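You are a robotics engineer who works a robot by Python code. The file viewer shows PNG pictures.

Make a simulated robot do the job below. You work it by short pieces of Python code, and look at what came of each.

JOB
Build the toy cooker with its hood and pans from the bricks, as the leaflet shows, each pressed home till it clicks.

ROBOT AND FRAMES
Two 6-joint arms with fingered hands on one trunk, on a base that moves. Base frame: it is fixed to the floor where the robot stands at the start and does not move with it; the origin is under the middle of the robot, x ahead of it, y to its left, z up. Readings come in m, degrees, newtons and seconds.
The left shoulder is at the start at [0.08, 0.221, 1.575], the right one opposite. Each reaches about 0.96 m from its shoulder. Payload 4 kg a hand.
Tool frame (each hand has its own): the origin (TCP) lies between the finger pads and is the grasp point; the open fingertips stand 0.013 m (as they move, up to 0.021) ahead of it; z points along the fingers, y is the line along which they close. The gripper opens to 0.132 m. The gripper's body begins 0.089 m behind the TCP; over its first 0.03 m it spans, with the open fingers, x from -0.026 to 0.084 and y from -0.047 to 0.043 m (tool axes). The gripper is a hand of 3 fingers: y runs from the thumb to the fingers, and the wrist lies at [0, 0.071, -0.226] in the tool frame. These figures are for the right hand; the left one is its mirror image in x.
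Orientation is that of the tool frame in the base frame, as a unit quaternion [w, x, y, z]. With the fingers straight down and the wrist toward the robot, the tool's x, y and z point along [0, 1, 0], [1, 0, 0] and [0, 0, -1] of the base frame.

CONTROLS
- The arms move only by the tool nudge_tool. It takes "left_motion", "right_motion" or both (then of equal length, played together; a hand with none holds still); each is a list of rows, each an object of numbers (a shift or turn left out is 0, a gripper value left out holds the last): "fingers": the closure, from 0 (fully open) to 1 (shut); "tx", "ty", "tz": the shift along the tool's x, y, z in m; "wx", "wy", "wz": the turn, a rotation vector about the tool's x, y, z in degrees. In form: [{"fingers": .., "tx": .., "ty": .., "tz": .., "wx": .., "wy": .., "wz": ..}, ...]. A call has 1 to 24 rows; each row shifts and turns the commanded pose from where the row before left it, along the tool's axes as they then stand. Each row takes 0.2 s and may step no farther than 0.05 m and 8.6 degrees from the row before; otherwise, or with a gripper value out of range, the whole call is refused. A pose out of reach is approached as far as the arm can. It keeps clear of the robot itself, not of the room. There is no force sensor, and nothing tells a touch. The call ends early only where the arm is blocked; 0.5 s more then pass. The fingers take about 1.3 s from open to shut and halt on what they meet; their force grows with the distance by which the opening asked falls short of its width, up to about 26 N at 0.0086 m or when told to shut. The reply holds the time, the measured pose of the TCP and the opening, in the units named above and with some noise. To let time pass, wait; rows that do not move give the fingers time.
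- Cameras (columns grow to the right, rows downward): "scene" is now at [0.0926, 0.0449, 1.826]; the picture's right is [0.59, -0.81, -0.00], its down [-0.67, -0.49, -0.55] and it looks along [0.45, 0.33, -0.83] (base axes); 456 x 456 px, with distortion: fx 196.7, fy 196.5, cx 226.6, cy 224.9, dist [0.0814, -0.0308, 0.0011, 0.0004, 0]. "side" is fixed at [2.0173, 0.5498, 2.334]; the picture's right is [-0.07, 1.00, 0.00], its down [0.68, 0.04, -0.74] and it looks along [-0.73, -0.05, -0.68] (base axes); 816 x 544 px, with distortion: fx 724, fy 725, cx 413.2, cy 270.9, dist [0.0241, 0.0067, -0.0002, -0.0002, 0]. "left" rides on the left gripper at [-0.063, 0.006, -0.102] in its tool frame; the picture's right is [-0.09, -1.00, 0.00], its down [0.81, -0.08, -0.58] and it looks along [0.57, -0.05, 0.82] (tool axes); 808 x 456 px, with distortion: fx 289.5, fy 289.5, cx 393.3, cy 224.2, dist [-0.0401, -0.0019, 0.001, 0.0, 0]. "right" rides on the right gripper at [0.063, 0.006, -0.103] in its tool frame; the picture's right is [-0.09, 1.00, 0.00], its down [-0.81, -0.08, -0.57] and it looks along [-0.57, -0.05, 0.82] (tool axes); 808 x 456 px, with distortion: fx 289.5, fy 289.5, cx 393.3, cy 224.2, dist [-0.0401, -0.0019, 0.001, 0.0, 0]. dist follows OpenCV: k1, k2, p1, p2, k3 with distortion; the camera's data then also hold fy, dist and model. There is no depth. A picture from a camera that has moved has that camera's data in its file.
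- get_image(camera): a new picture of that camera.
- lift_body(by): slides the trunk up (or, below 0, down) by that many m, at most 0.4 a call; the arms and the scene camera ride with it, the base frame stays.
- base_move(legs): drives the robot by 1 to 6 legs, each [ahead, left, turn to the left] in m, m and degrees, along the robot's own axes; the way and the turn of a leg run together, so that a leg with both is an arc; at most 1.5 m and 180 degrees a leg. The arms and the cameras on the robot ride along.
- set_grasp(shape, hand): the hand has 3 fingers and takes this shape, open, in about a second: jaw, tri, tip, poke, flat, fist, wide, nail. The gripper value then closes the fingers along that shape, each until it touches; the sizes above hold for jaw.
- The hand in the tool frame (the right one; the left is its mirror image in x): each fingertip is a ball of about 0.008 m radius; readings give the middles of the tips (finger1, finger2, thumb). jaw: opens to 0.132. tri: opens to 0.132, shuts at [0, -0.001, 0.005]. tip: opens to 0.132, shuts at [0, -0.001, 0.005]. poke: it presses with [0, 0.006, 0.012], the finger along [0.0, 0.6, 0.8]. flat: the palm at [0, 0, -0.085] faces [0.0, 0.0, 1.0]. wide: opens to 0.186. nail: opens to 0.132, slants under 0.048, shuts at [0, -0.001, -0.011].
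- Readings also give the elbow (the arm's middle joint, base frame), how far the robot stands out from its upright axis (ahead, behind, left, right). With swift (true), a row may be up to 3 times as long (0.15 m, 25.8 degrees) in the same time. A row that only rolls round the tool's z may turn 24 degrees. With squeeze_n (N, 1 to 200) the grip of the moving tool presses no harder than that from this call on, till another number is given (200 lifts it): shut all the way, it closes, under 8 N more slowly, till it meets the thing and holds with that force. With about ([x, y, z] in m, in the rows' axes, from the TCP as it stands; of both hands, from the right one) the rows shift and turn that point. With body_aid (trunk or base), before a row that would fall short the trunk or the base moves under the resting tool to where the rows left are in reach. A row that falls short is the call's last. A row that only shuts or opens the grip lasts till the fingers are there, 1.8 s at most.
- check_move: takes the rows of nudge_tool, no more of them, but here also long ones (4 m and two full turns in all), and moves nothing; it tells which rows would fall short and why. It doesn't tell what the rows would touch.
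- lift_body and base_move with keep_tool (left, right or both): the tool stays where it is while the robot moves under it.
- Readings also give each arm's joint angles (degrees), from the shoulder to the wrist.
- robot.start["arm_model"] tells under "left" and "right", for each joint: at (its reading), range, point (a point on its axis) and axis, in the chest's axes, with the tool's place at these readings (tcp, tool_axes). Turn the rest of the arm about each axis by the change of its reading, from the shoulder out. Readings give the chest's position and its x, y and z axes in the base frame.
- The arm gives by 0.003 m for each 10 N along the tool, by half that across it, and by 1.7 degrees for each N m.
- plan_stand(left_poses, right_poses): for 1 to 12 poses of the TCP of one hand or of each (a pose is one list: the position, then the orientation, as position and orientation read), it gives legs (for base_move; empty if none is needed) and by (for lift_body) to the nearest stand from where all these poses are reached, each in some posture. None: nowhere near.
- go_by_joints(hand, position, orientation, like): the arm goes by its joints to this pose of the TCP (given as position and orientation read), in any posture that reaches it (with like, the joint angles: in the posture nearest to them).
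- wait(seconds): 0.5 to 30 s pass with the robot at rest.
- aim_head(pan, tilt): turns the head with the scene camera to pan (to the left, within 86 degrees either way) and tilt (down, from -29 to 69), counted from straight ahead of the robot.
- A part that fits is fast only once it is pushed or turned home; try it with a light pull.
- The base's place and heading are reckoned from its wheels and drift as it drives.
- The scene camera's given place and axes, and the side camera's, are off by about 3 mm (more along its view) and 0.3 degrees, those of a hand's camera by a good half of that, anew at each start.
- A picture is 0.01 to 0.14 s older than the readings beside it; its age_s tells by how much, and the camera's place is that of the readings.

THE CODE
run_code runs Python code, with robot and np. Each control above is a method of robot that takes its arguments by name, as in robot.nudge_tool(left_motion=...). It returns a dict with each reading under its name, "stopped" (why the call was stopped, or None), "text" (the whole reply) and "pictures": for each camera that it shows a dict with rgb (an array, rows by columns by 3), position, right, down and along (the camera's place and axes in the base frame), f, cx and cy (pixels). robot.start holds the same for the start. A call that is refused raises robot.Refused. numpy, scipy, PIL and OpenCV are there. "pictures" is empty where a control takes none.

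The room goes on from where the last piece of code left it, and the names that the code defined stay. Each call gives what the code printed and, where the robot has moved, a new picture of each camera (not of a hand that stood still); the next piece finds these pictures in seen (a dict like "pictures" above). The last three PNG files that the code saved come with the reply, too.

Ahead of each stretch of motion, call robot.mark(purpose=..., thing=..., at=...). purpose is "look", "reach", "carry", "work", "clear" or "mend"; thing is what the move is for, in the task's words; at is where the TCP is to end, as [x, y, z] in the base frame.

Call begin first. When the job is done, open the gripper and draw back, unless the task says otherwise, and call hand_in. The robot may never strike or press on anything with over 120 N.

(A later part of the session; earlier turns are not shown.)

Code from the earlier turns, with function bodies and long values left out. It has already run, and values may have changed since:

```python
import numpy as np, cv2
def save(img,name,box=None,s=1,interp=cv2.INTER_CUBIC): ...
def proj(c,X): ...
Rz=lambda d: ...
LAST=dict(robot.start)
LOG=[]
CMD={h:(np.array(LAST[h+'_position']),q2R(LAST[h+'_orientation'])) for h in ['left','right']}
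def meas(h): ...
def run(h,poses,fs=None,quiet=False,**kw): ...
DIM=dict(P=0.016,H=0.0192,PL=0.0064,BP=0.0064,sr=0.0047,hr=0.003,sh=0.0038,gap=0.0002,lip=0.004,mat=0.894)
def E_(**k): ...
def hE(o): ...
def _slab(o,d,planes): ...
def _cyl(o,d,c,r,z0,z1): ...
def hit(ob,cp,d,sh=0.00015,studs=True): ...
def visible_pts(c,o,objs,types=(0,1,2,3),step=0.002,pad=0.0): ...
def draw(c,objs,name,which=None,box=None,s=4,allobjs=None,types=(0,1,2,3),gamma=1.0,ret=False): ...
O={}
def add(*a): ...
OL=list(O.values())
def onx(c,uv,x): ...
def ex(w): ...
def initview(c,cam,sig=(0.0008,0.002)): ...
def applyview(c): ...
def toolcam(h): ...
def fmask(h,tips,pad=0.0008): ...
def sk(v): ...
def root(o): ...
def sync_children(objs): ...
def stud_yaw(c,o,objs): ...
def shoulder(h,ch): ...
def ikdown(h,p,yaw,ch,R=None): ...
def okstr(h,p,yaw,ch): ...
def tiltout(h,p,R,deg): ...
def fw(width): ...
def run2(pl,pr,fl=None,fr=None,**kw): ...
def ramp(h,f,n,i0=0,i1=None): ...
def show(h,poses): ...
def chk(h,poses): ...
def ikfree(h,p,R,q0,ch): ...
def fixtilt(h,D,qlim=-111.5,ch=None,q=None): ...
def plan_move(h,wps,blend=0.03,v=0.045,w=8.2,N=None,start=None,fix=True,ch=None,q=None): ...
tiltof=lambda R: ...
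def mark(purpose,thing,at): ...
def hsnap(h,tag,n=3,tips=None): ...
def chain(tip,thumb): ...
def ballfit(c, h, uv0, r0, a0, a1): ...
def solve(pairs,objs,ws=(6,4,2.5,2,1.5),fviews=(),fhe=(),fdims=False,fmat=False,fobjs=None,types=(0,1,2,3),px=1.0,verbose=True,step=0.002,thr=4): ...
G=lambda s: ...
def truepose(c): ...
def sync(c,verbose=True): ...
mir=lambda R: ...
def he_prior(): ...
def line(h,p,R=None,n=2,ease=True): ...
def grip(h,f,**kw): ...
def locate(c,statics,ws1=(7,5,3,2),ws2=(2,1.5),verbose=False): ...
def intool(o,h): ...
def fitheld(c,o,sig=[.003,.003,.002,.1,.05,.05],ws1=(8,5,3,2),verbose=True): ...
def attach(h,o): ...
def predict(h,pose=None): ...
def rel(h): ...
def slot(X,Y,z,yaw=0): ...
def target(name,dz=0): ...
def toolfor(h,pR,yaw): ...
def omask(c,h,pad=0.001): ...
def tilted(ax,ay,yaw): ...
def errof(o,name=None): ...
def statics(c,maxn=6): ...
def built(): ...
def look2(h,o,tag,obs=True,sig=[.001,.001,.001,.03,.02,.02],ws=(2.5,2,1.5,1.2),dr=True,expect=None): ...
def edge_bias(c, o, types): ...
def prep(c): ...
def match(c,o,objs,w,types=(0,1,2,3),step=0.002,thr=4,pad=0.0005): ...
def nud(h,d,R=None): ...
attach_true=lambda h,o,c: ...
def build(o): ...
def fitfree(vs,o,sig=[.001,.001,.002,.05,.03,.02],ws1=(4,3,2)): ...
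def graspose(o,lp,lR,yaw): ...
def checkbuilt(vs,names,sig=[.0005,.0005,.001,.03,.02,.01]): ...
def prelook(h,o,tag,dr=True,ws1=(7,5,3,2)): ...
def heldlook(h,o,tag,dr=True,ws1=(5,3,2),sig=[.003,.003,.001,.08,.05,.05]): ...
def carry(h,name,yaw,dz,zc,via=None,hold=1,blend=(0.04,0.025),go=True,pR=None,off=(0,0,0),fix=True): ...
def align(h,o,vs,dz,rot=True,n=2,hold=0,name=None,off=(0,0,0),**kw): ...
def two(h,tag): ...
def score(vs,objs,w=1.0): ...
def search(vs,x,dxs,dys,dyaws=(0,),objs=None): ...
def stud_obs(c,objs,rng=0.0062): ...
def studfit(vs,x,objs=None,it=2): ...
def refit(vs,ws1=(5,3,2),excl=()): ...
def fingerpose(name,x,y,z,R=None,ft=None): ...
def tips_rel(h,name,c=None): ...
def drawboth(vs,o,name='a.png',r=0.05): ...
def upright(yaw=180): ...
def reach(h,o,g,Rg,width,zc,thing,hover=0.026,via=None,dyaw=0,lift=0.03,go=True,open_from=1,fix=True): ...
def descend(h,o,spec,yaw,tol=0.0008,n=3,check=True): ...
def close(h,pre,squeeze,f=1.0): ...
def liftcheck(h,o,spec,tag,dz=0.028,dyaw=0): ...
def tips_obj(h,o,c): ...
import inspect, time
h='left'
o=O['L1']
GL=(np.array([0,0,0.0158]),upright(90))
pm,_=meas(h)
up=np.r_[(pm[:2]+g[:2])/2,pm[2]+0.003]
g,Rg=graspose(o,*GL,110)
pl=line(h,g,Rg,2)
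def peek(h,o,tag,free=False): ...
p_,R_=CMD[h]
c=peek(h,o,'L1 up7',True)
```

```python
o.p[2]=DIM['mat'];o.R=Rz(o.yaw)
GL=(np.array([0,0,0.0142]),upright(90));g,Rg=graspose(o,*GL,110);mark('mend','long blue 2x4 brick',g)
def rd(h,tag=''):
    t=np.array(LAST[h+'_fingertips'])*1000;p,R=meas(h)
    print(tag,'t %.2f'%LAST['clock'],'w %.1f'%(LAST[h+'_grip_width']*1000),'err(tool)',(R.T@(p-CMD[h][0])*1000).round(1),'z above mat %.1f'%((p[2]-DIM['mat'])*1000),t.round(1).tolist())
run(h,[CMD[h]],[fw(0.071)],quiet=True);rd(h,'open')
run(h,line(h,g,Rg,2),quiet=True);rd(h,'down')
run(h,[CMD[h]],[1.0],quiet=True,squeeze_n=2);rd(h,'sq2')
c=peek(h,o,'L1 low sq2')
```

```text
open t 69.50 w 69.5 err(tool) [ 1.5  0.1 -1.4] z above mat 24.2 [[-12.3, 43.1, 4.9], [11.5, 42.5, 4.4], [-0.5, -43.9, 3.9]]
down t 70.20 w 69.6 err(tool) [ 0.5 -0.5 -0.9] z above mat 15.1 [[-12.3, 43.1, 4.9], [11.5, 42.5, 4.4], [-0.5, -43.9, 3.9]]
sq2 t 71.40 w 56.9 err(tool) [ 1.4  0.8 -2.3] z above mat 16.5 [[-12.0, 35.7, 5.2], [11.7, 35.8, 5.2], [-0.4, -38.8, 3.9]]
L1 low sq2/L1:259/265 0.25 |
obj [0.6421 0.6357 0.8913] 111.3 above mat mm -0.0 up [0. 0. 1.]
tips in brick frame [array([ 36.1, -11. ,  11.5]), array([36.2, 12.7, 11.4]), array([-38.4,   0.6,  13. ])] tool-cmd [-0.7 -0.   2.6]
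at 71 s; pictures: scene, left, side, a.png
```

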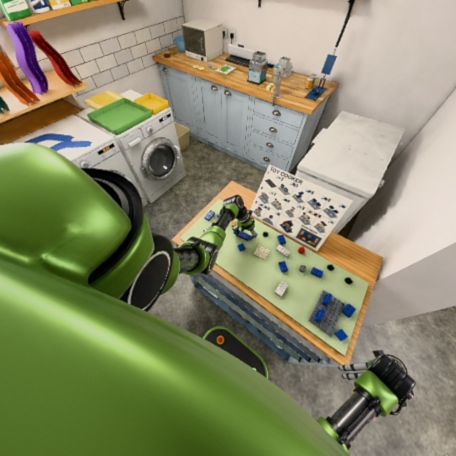

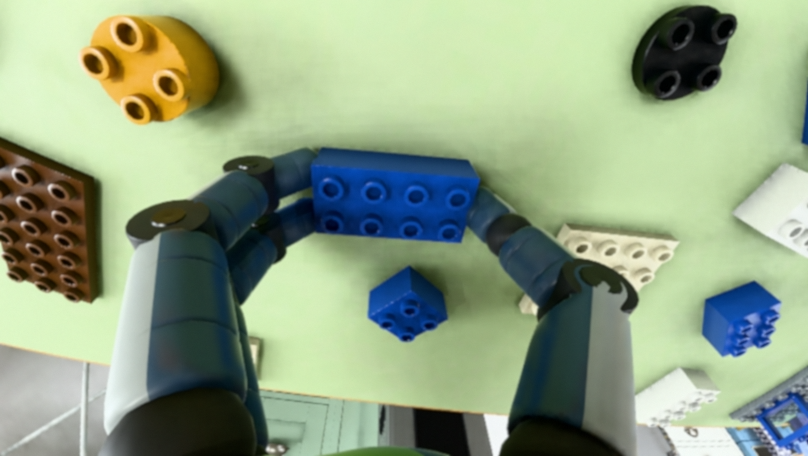

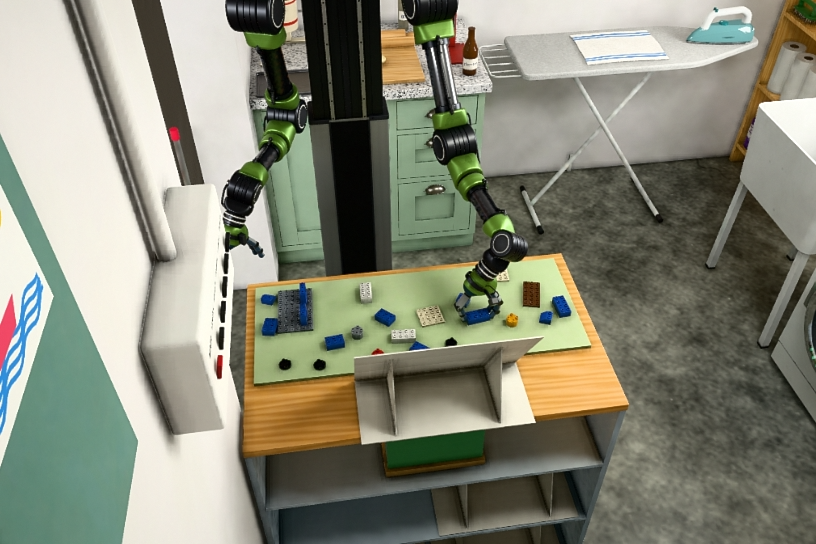

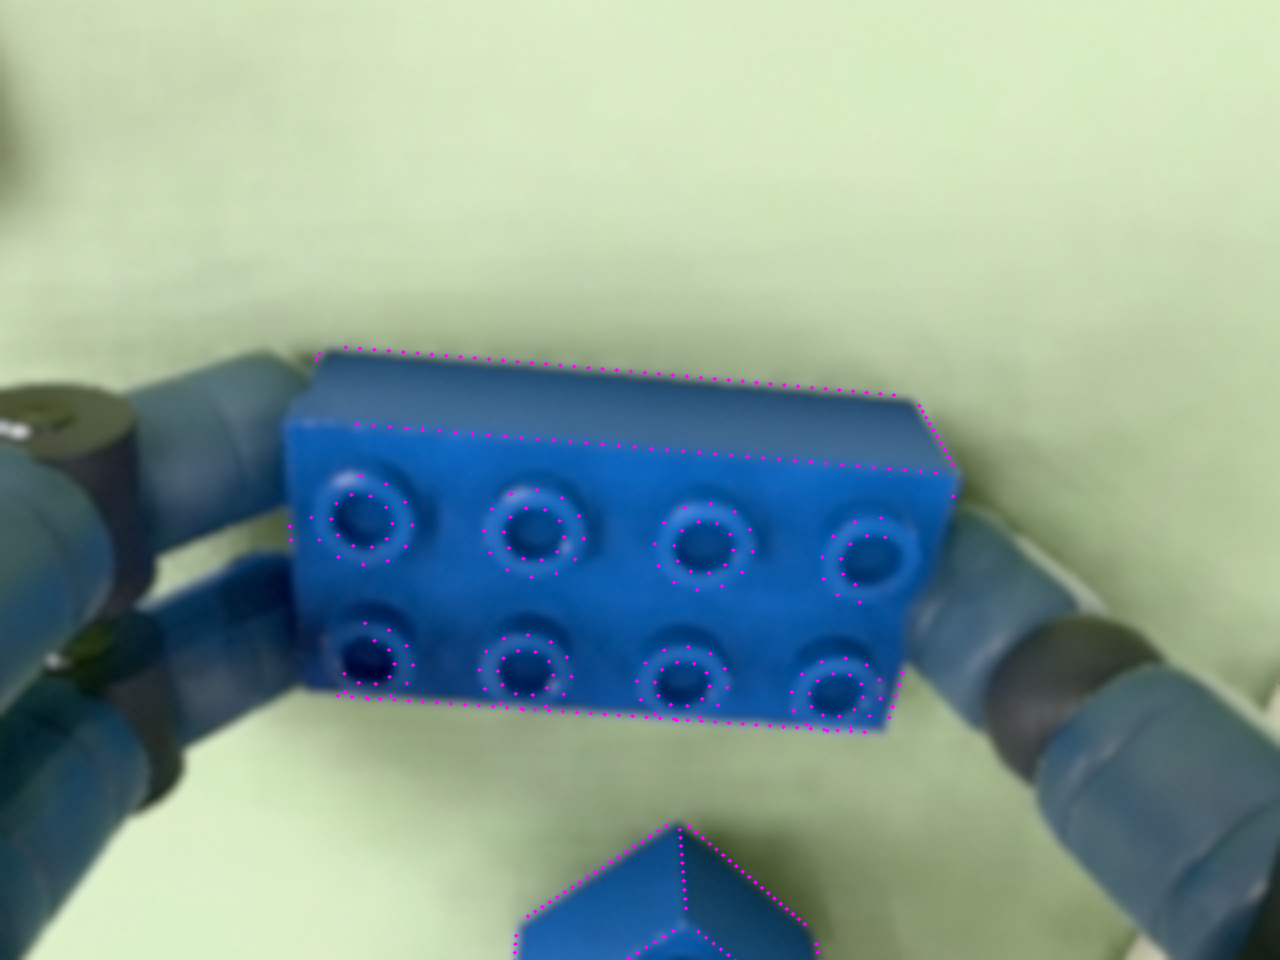

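```python
mark('carry','long blue 2x4 brick',g+[0,0,0.005])
p_,R_=CMD[h]
run(h,[(p_+[0,0,0.002],R_),(p_+[0,0,0.005],R_)],quiet=True);rd(h,'up5')
o.p=o.p+[0,0,0.002]
c=peek(h,o,'L1 up5 sq2',True)
```

```text
up5 t 72.40 w 55.6 err(tool) [ 1.2  1.1 -1.1] z above mat 20.3 [[-11.5, 30.1, 5.6], [12.2, 29.8, 6.7], [0.1, -44.7, 4.4]]
L1 up5 sq2/L1:143/259 0.19 |
obj [0.643  0.6342 0.8911] 111.3 above mat mm -0.2 up [0.013 0.004 1.   ]
tips in brick frame [array([32.7, -9.7, 15. ]), array([32.4, 14. , 13.5]), array([-42.1,   2. ,  16.2])] tool-cmd [-1.2  0.2  1.1]
at 72 s; pictures: scene, left, side, a.png
```

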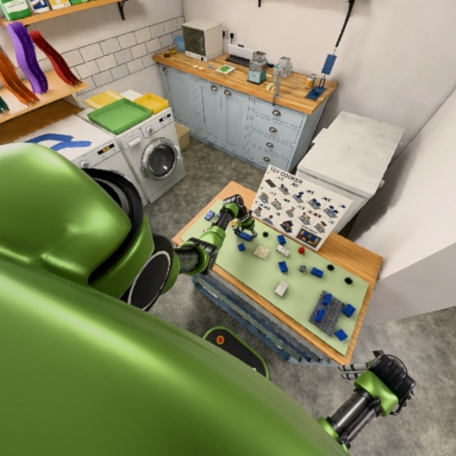

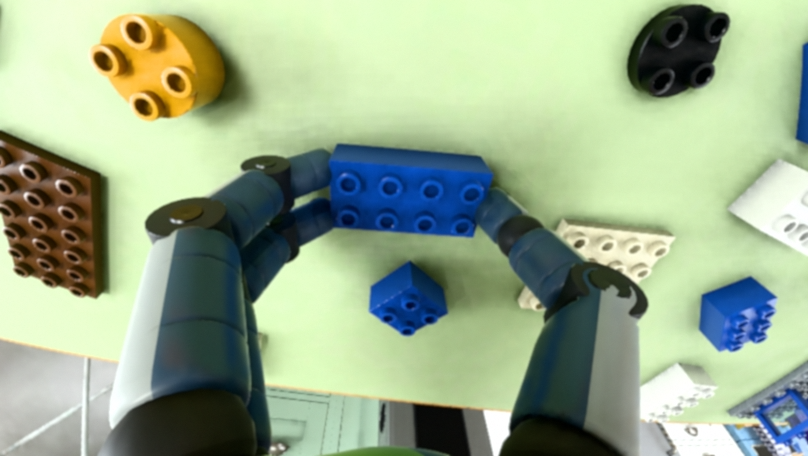

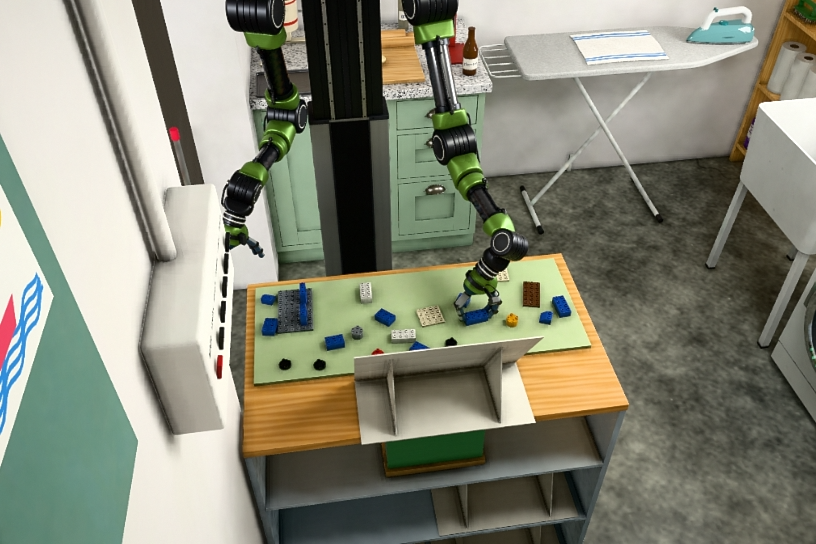

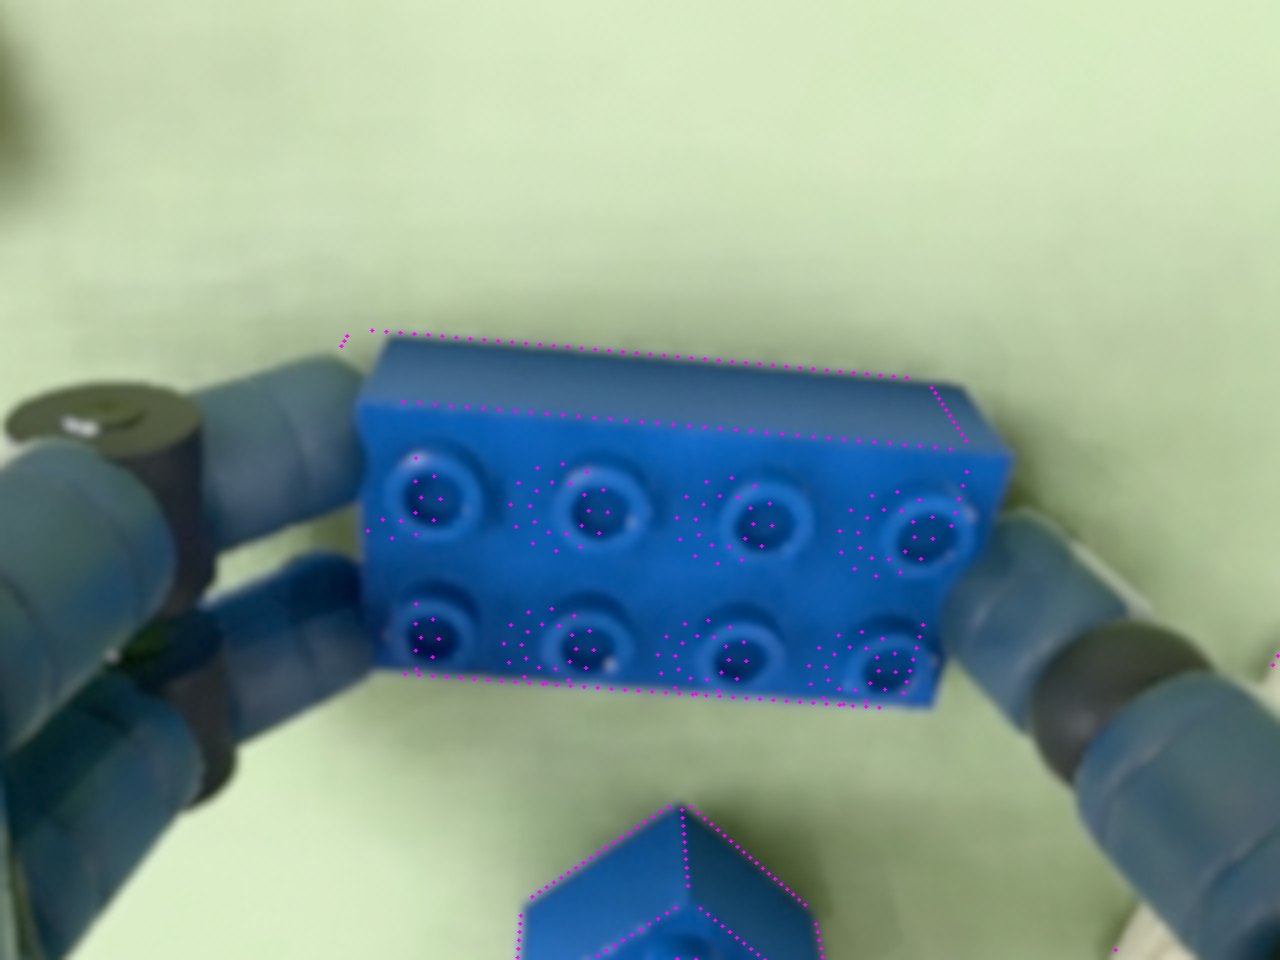

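```python
mark('mend','long blue 2x4 brick',g)
run(h,[CMD[h],(g,Rg)],[fw(0.080),fw(0.080)],quiet=True,squeeze_n=200);rd(h,'open')
run(h,[CMD[h]]*3,[fw(0.074),fw(0.070),fw(0.0665)],quiet=True);rd(h,'66.5')
o.p=g.copy();o.p[2]=DIM['mat'];o.R=Rz(o.yaw)
c=peek(h,o,'L1 66')
```

```text
open t 73.60 w 80.2 err(tool) [ 0.6 -0.2 -0.9] z above mat 15.1 [[-11.7, 48.4, 6.3], [12.1, 48.2, 5.0], [-0.4, -48.6, 4.2]]
66.5 t 74.70 w 67.1 err(tool) [ 0.9 -0.3 -0.5] z above mat 14.7 [[-11.2, 41.9, 5.1], [12.0, 42.7, 4.5], [-0.1, -43.3, 3.7]]
L1 66/L1:292/299 0.23 |
obj [0.6424 0.637  0.8913] 110.6 above mat mm -0.0 up [0. 0. 1.]
tips in brick frame [array([40.7, -8.7,  9.5]), array([41.2, 14.5, 10.1]), array([-44.6,   1.5,  11.1])] tool-cmd [-0.7 -0.7  0.5]
at 75 s; pictures: scene, left, side, a.png
```

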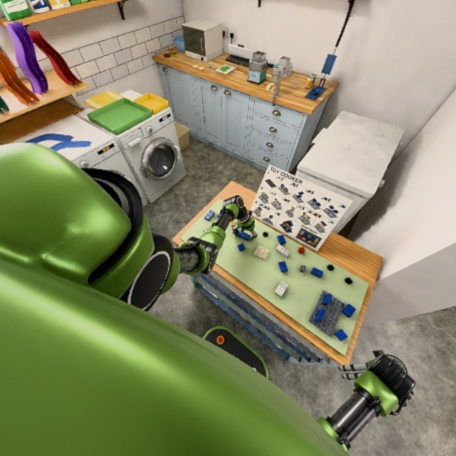

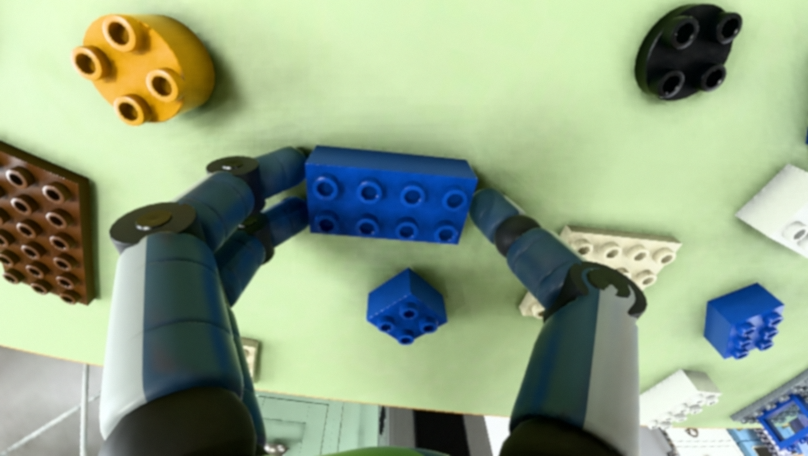

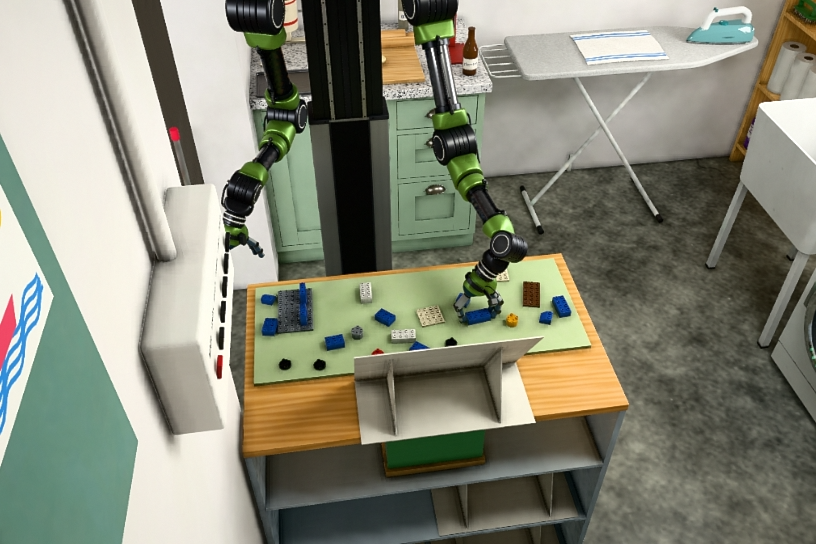

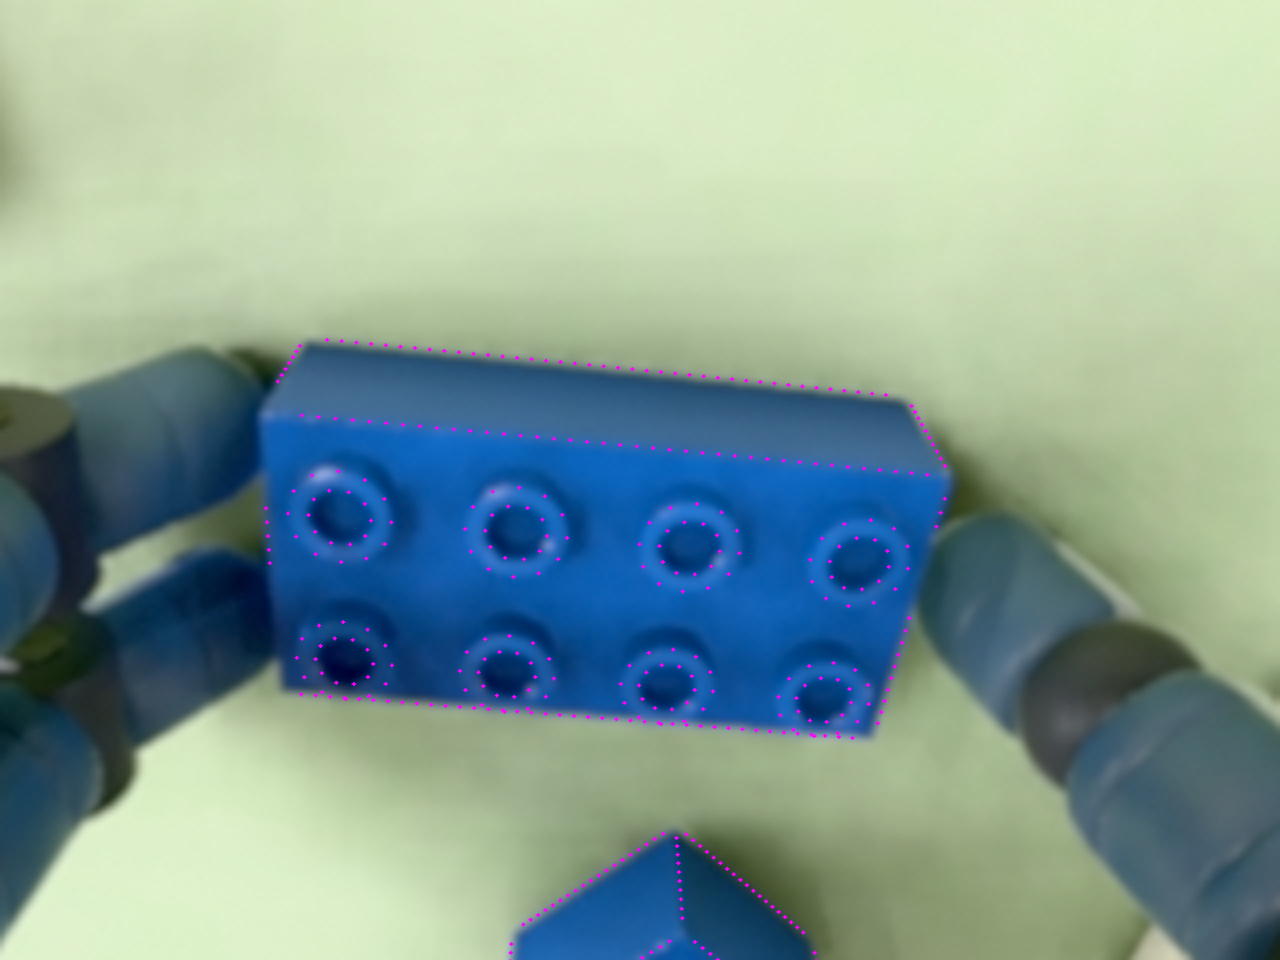

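```python
g,Rg=graspose(o,*GL,110)
run(h,[(g,Rg)]*2,[fw(0.0630),None],quiet=True);rd(h,'63')
c=peek(h,o,'L1 63')
```

```text
63 t 75.50 w 62.8 err(tool) [ 0.2 -0.2 -1.1] z above mat 15.3 [[-12.3, 38.7, 4.9], [11.8, 38.8, 5.1], [0.2, -40.9, 3.7]]
L1 63/L1:275/282 0.23 |
obj [0.6426 0.6373 0.8913] 110.6 above mat mm -0.0 up [0. 0. 1.]
tips in brick frame [array([ 38.3, -11.4,  10.3]), array([38.3, 12.7, 10.1]), array([-41.4,   0.8,  11.7])] tool-cmd [-0.4 -0.4  1.1]
at 75 s; pictures: scene, left, side, a.png
```

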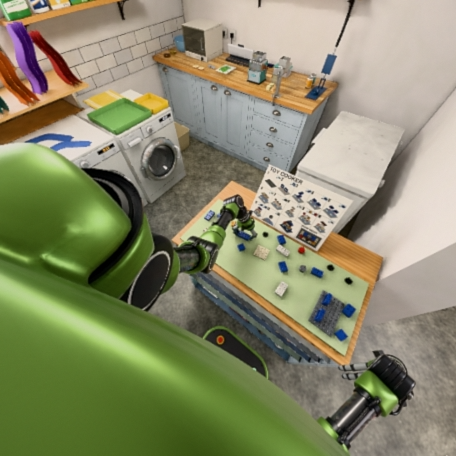

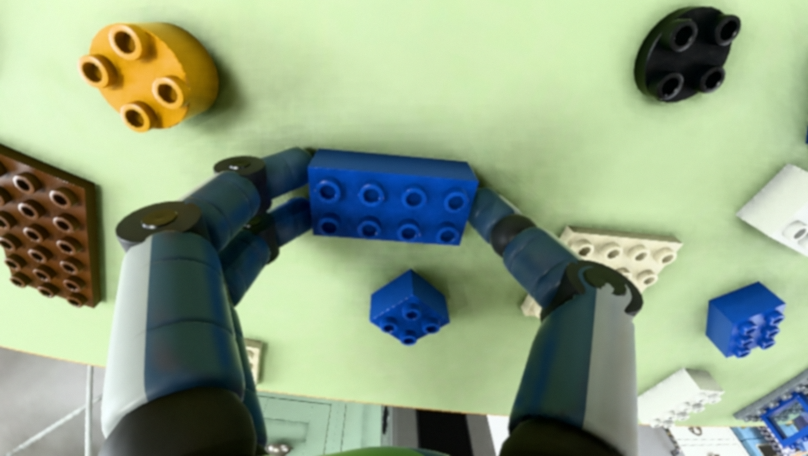

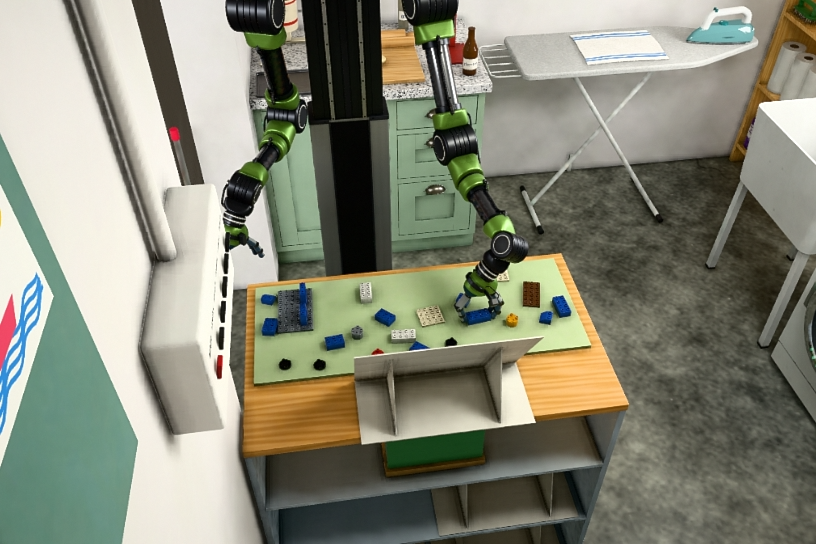

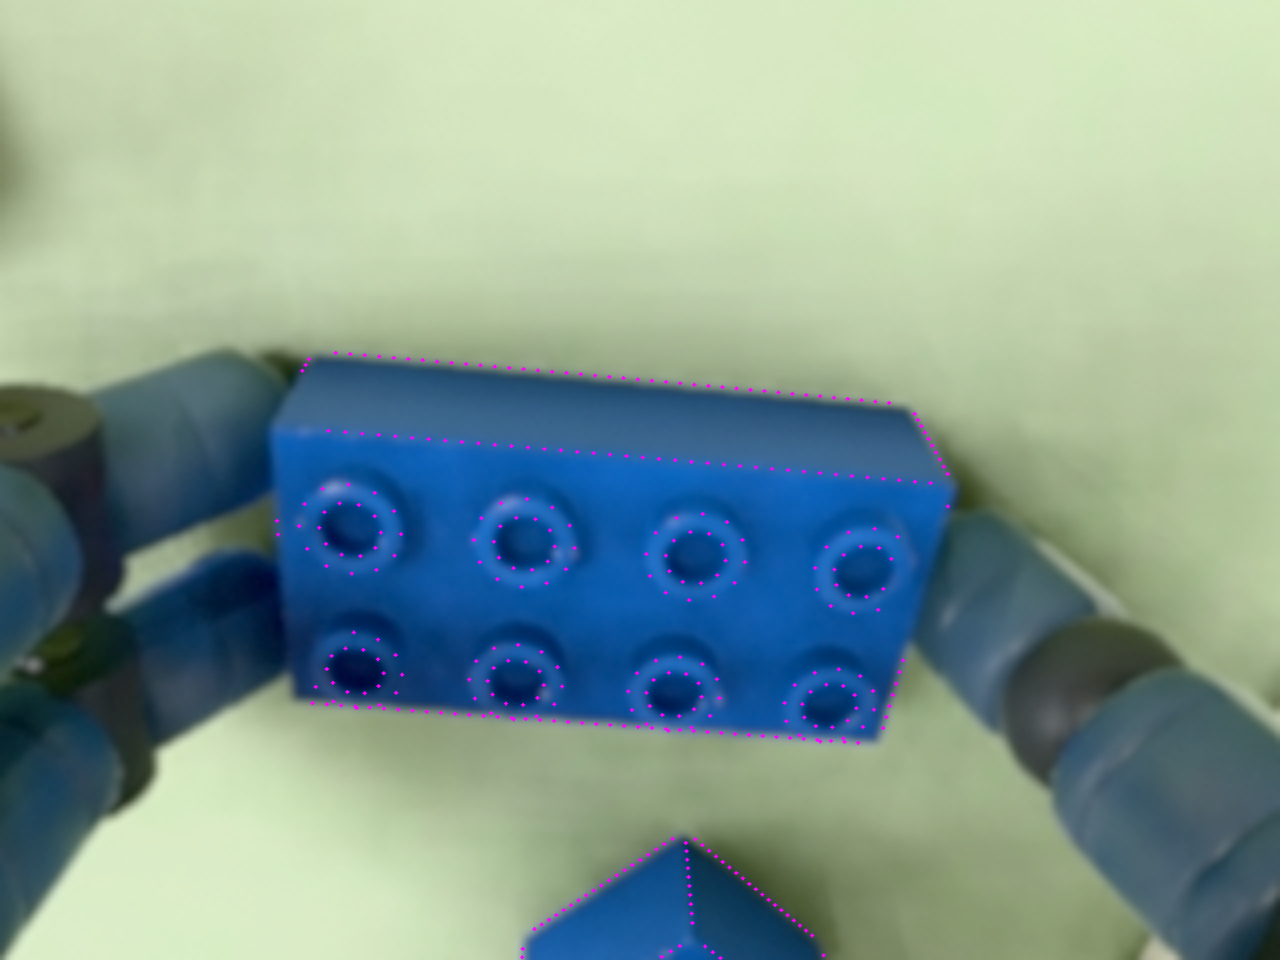

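```python
mark('carry','long blue 2x4 brick',g+[0,0,0.005])
p_,R_=CMD[h]
run(h,[(p_+[0,0,0.002],R_),(p_+[0,0,0.005],R_)],quiet=True);rd(h,'up5')
o.p=o.p+[0,0,0.0025]
c=peek(h,o,'L1 up5 63',True)
```

```text
up5 t 76.20 w 63.4 err(tool) [ 0.1  0.2 -1.2] z above mat 20.4 [[-12.3, 38.7, 4.9], [11.8, 38.8, 5.1], [0.2, -40.9, 3.7]]
L1 up5 63/L1:288/289 0.17 |
obj [0.6424 0.637  0.891 ] 110.7 above mat mm -0.2 up [0.008 0.007 1.   ]
tips in brick frame [array([ 38.5, -11.6,  15.2]), array([38.5, 12.5, 14.8]), array([-41.1,   0.7,  16.2])] tool-cmd [-0.4 -0.3  0.5]
at 76 s; pictures: scene, left, side, a.png
```

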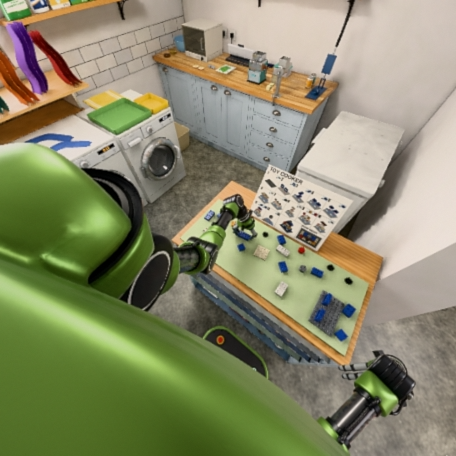

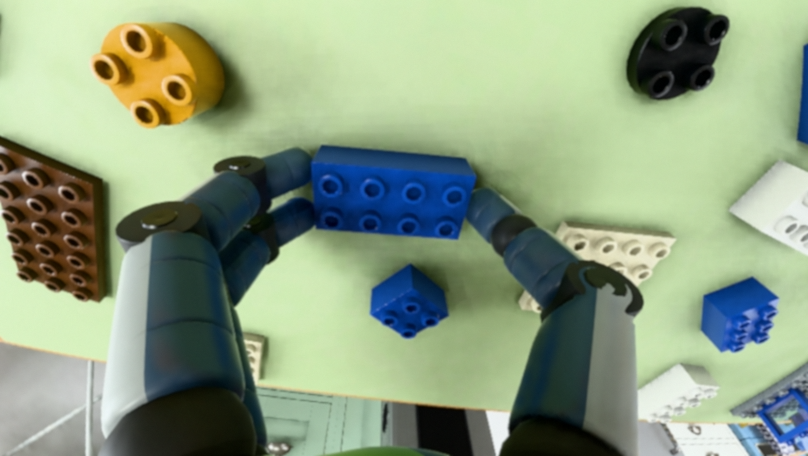

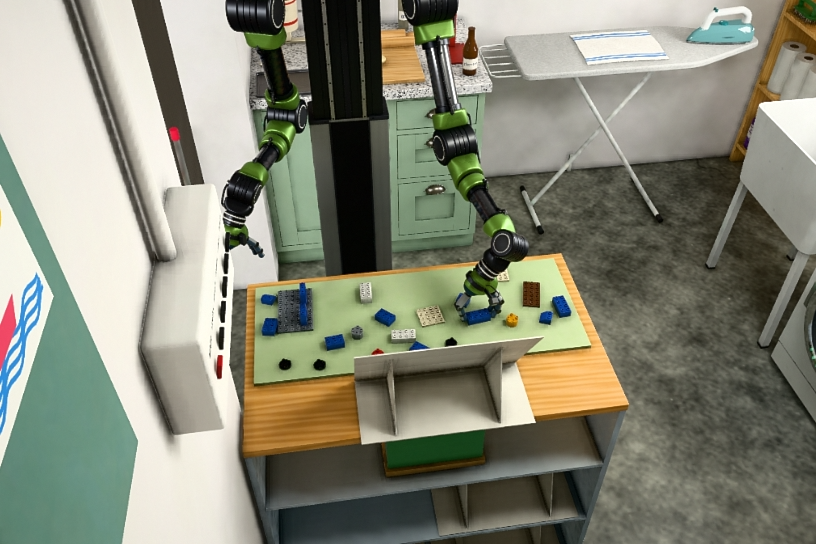

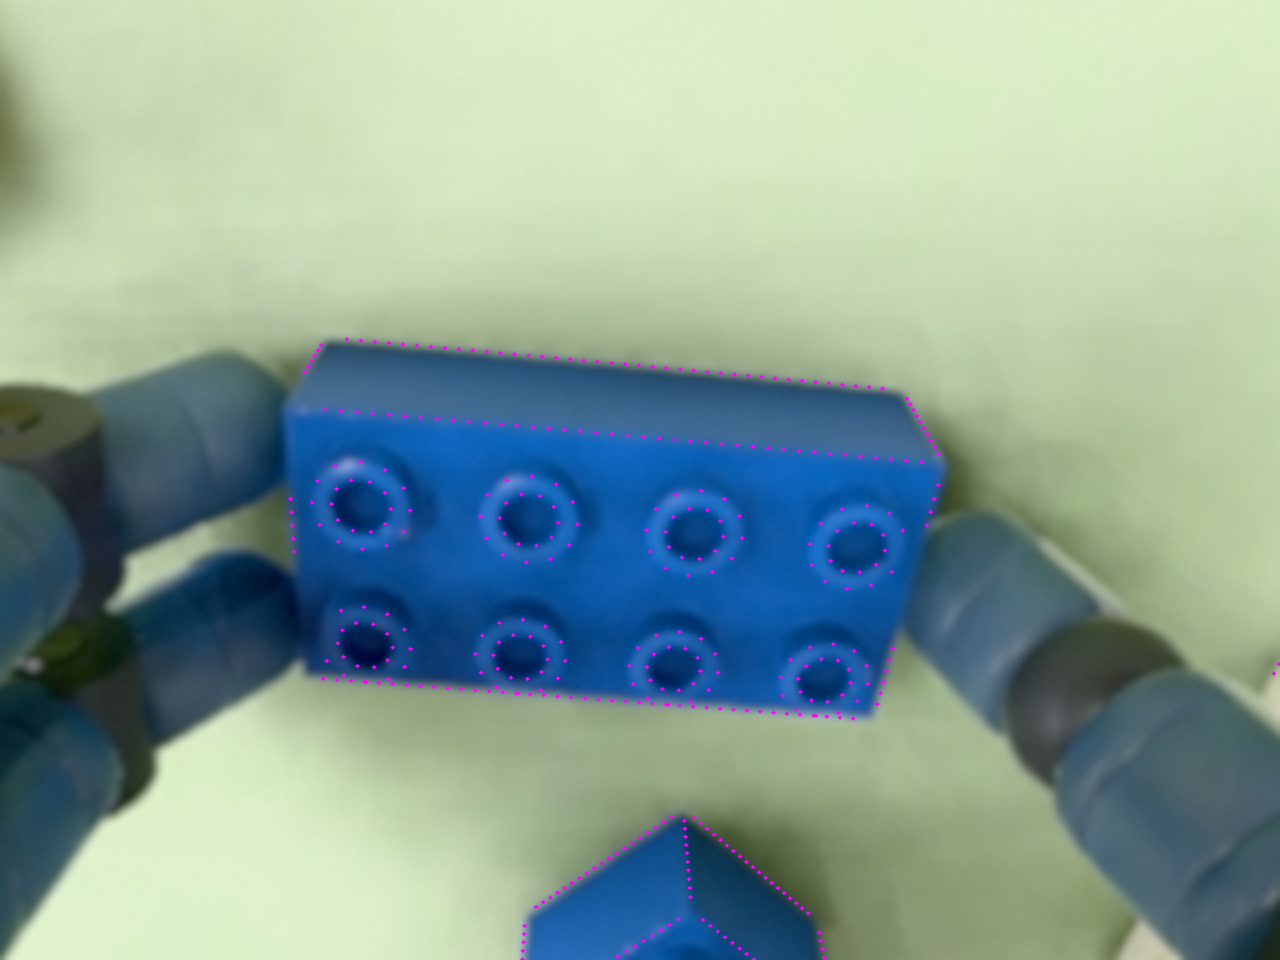

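```python
def crop(i,box,s,g=0.65): return cv2.resize((255*(LOG[i]['rgb'][box[1]:box[3],box[0]:box[2]]/255.)**g).astype(np.uint8),None,fx=s,fy=s,interpolation=cv2.INTER_CUBIC)
ims=[crop(i,(320,100,480,260),4) for i in (9,10,13,20,30,36)]
save(np.concatenate([np.concatenate(ims[:3],1),np.concatenate(ims[3:],1)],0),'a.png')
print([(i,LOG[i]['tag']) for i in range(10,46)])
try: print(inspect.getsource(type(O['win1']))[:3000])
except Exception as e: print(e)
for i in (15,17,21,33,35,37):
    print(i,LOG[i]['tag'],proj(LOG[i],LOG[i-1]['meas'][0]))
```

```text
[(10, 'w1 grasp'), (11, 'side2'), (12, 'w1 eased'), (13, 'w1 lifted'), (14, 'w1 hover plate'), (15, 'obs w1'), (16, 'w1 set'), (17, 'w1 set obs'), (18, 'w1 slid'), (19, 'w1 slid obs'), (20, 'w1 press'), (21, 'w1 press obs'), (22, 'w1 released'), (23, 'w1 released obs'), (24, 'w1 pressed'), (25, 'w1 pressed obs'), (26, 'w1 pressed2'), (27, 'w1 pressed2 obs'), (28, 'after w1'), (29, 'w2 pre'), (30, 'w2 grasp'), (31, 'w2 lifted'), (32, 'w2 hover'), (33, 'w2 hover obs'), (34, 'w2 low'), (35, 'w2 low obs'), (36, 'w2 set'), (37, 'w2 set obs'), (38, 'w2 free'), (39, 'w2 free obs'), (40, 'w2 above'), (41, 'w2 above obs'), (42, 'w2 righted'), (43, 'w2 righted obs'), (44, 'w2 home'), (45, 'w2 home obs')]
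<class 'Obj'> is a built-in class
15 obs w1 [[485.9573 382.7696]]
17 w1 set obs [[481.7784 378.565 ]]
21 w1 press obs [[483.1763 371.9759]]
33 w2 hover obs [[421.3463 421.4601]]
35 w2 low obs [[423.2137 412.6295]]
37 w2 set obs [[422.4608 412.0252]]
at 76 s; pictures: a.png
```

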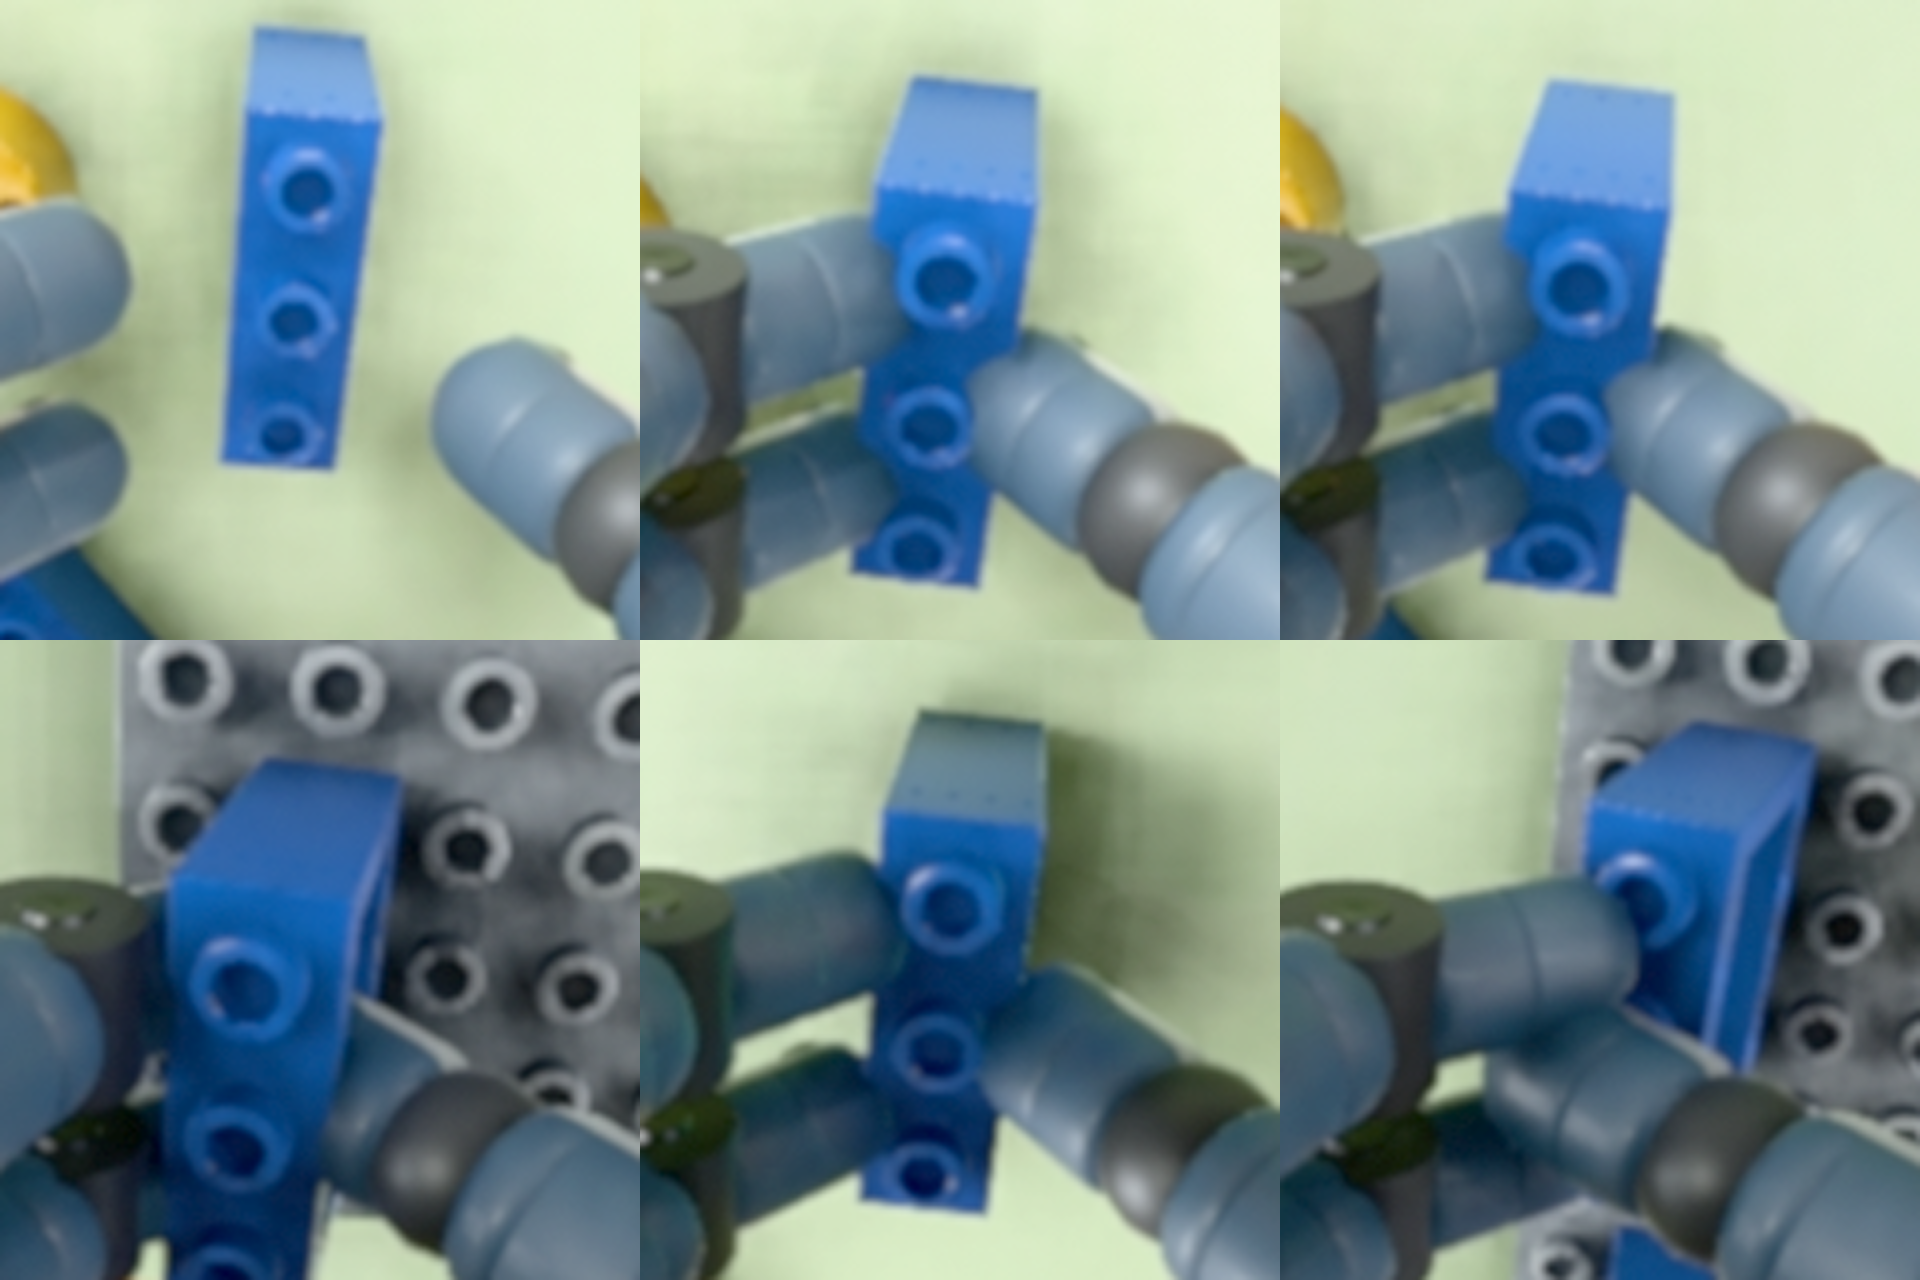

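```python
o.p[2]=DIM['mat'];o.R=Rz(o.yaw)
GL=(np.array([0,0,0.0120]),upright(90));g,Rg=graspose(o,*GL,110);mark('mend','long blue 2x4 brick',g)
pl=line(h,g,Rg,2)
run(h,pl,[fw(0.067),fw(0.067)],quiet=True);rd(h,'down')
run(h,[CMD[h]]*2,[fw(0.0635),fw(0.060)],quiet=True);rd(h,'60')
c=peek(h,o,'L1 deep 60')
```

```text
down t 77.00 w 66.3 err(tool) [-1.1  0.5 -3.8] z above mat 15.8 [[-12.2, 40.4, 5.0], [11.0, 40.5, 4.5], [0.2, -41.9, 4.3]]
60 t 78.20 w 60.4 err(tool) [ 1.2 -1.5 -3. ] z above mat 15.0 [[-11.1, 37.6, 4.8], [11.8, 37.9, 4.3], [0.1, -40.2, 4.1]]
L1 deep 60/L1:272/275 0.23 |
obj [0.6431 0.6359 0.8913] 110.7 above mat mm -0.0 up [0. 0. 1.]
tips in brick frame [array([ 38.1, -10.1,   9.8]), array([38.4, 12.8, 10.3]), array([-39.7,   0.9,  10.5])] tool-cmd [-0.4 -0.9  2.6]
at 78 s; pictures: scene, left, side, a.png
```

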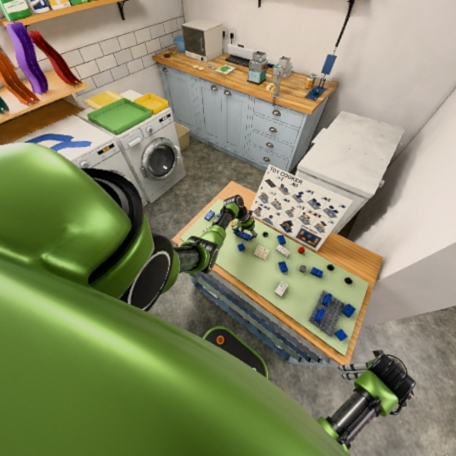

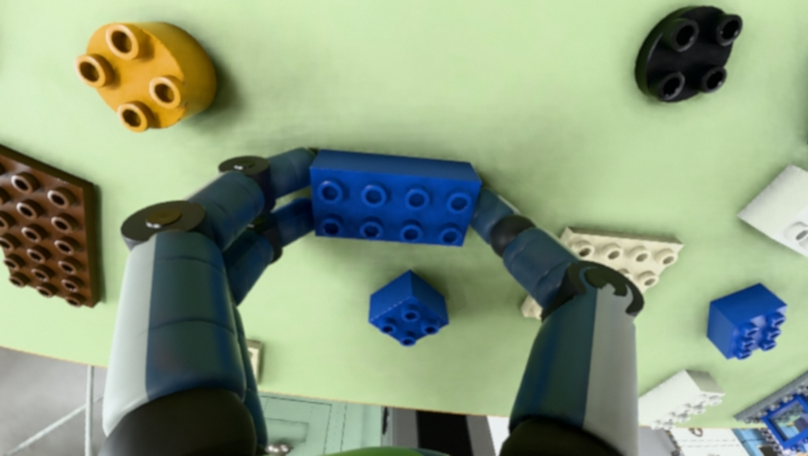

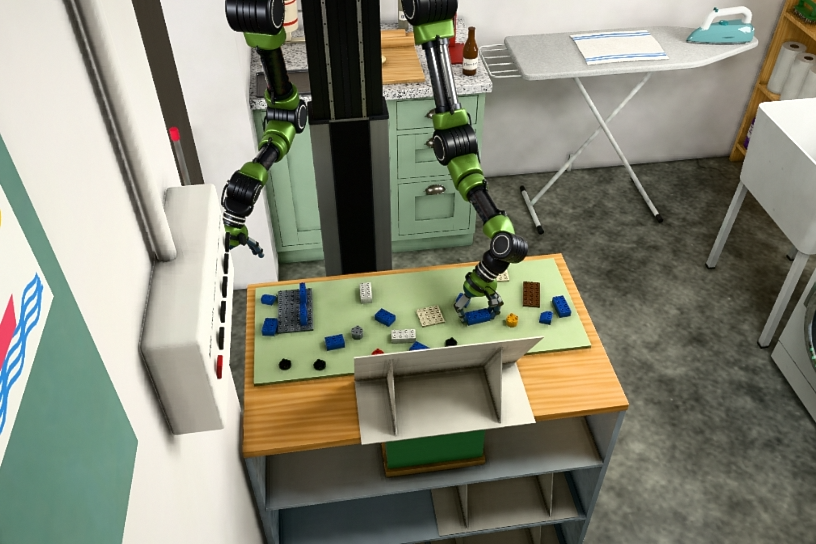

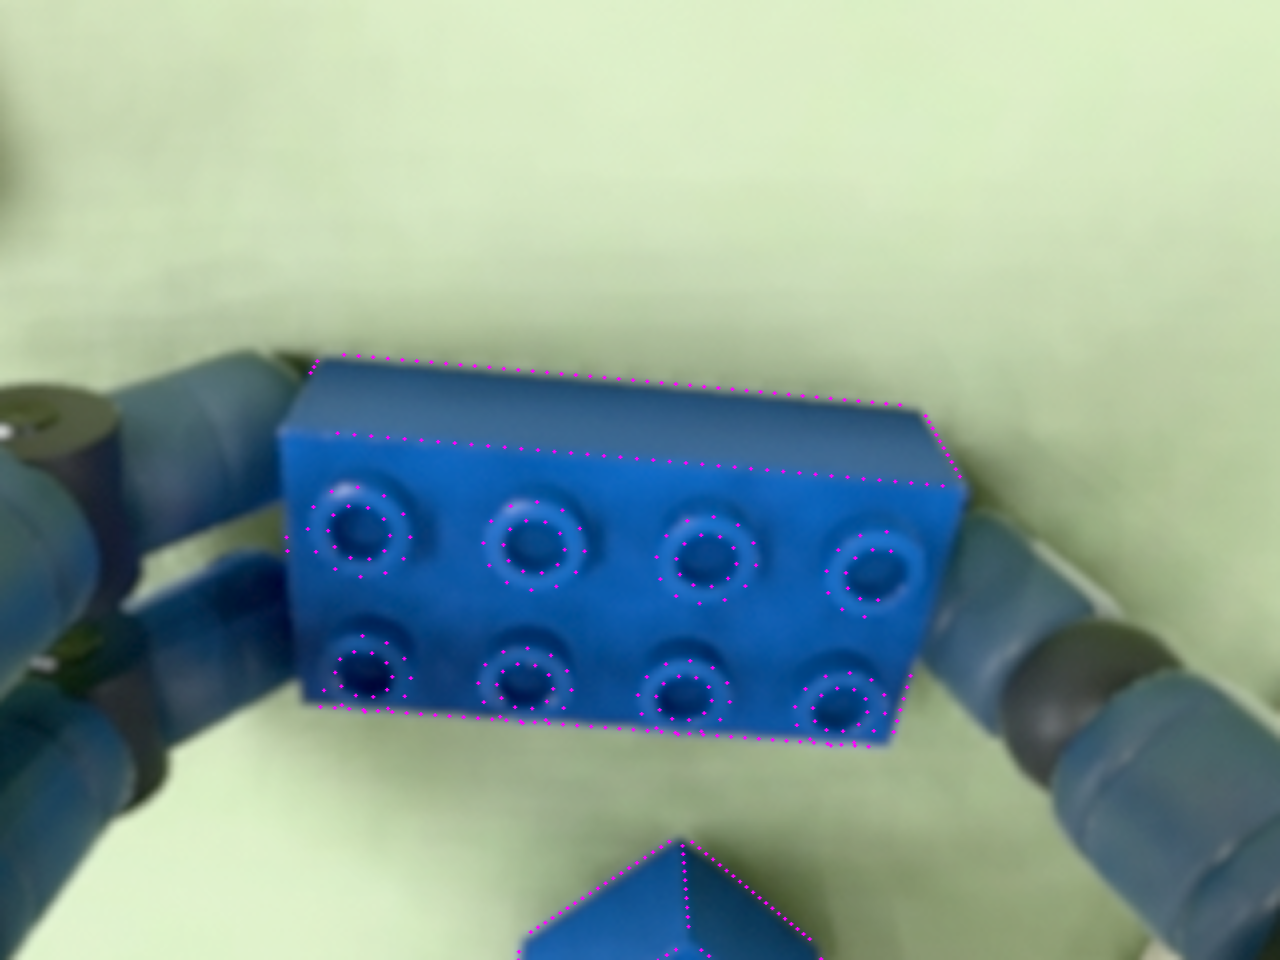

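```python
mark('carry','long blue 2x4 brick',g+[0,0,0.009])
p_,R_=CMD[h]
run(h,[(p_+[0,0,0.004],R_),(p_+[0,0,0.009],R_)],quiet=True);rd(h,'up9')
o.p=o.p+[0,0,0.003]
c=peek(h,o,'L1 up9 60',True)
```

```text
up9 t 79.10 w 59.8 err(tool) [ 1.6 -0.5 -1.6] z above mat 22.6 [[-12.1, 37.6, 5.0], [11.8, 37.9, 4.3], [0.0, -39.4, 3.8]]
L1 up9 60/L1:284/285 0.15 |
obj [0.6426 0.6367 0.891 ] 110.8 above mat mm -0.2 up [0.008 0.006 1.   ]
tips in brick frame [array([ 37.3, -11.2,  17.5]), array([37.6, 12.8, 17.9]), array([-39.7,   1. ,  18.5])] tool-cmd [-0.5 -0.8  1.1]
at 79 s; pictures: scene, left, side, a.png
```

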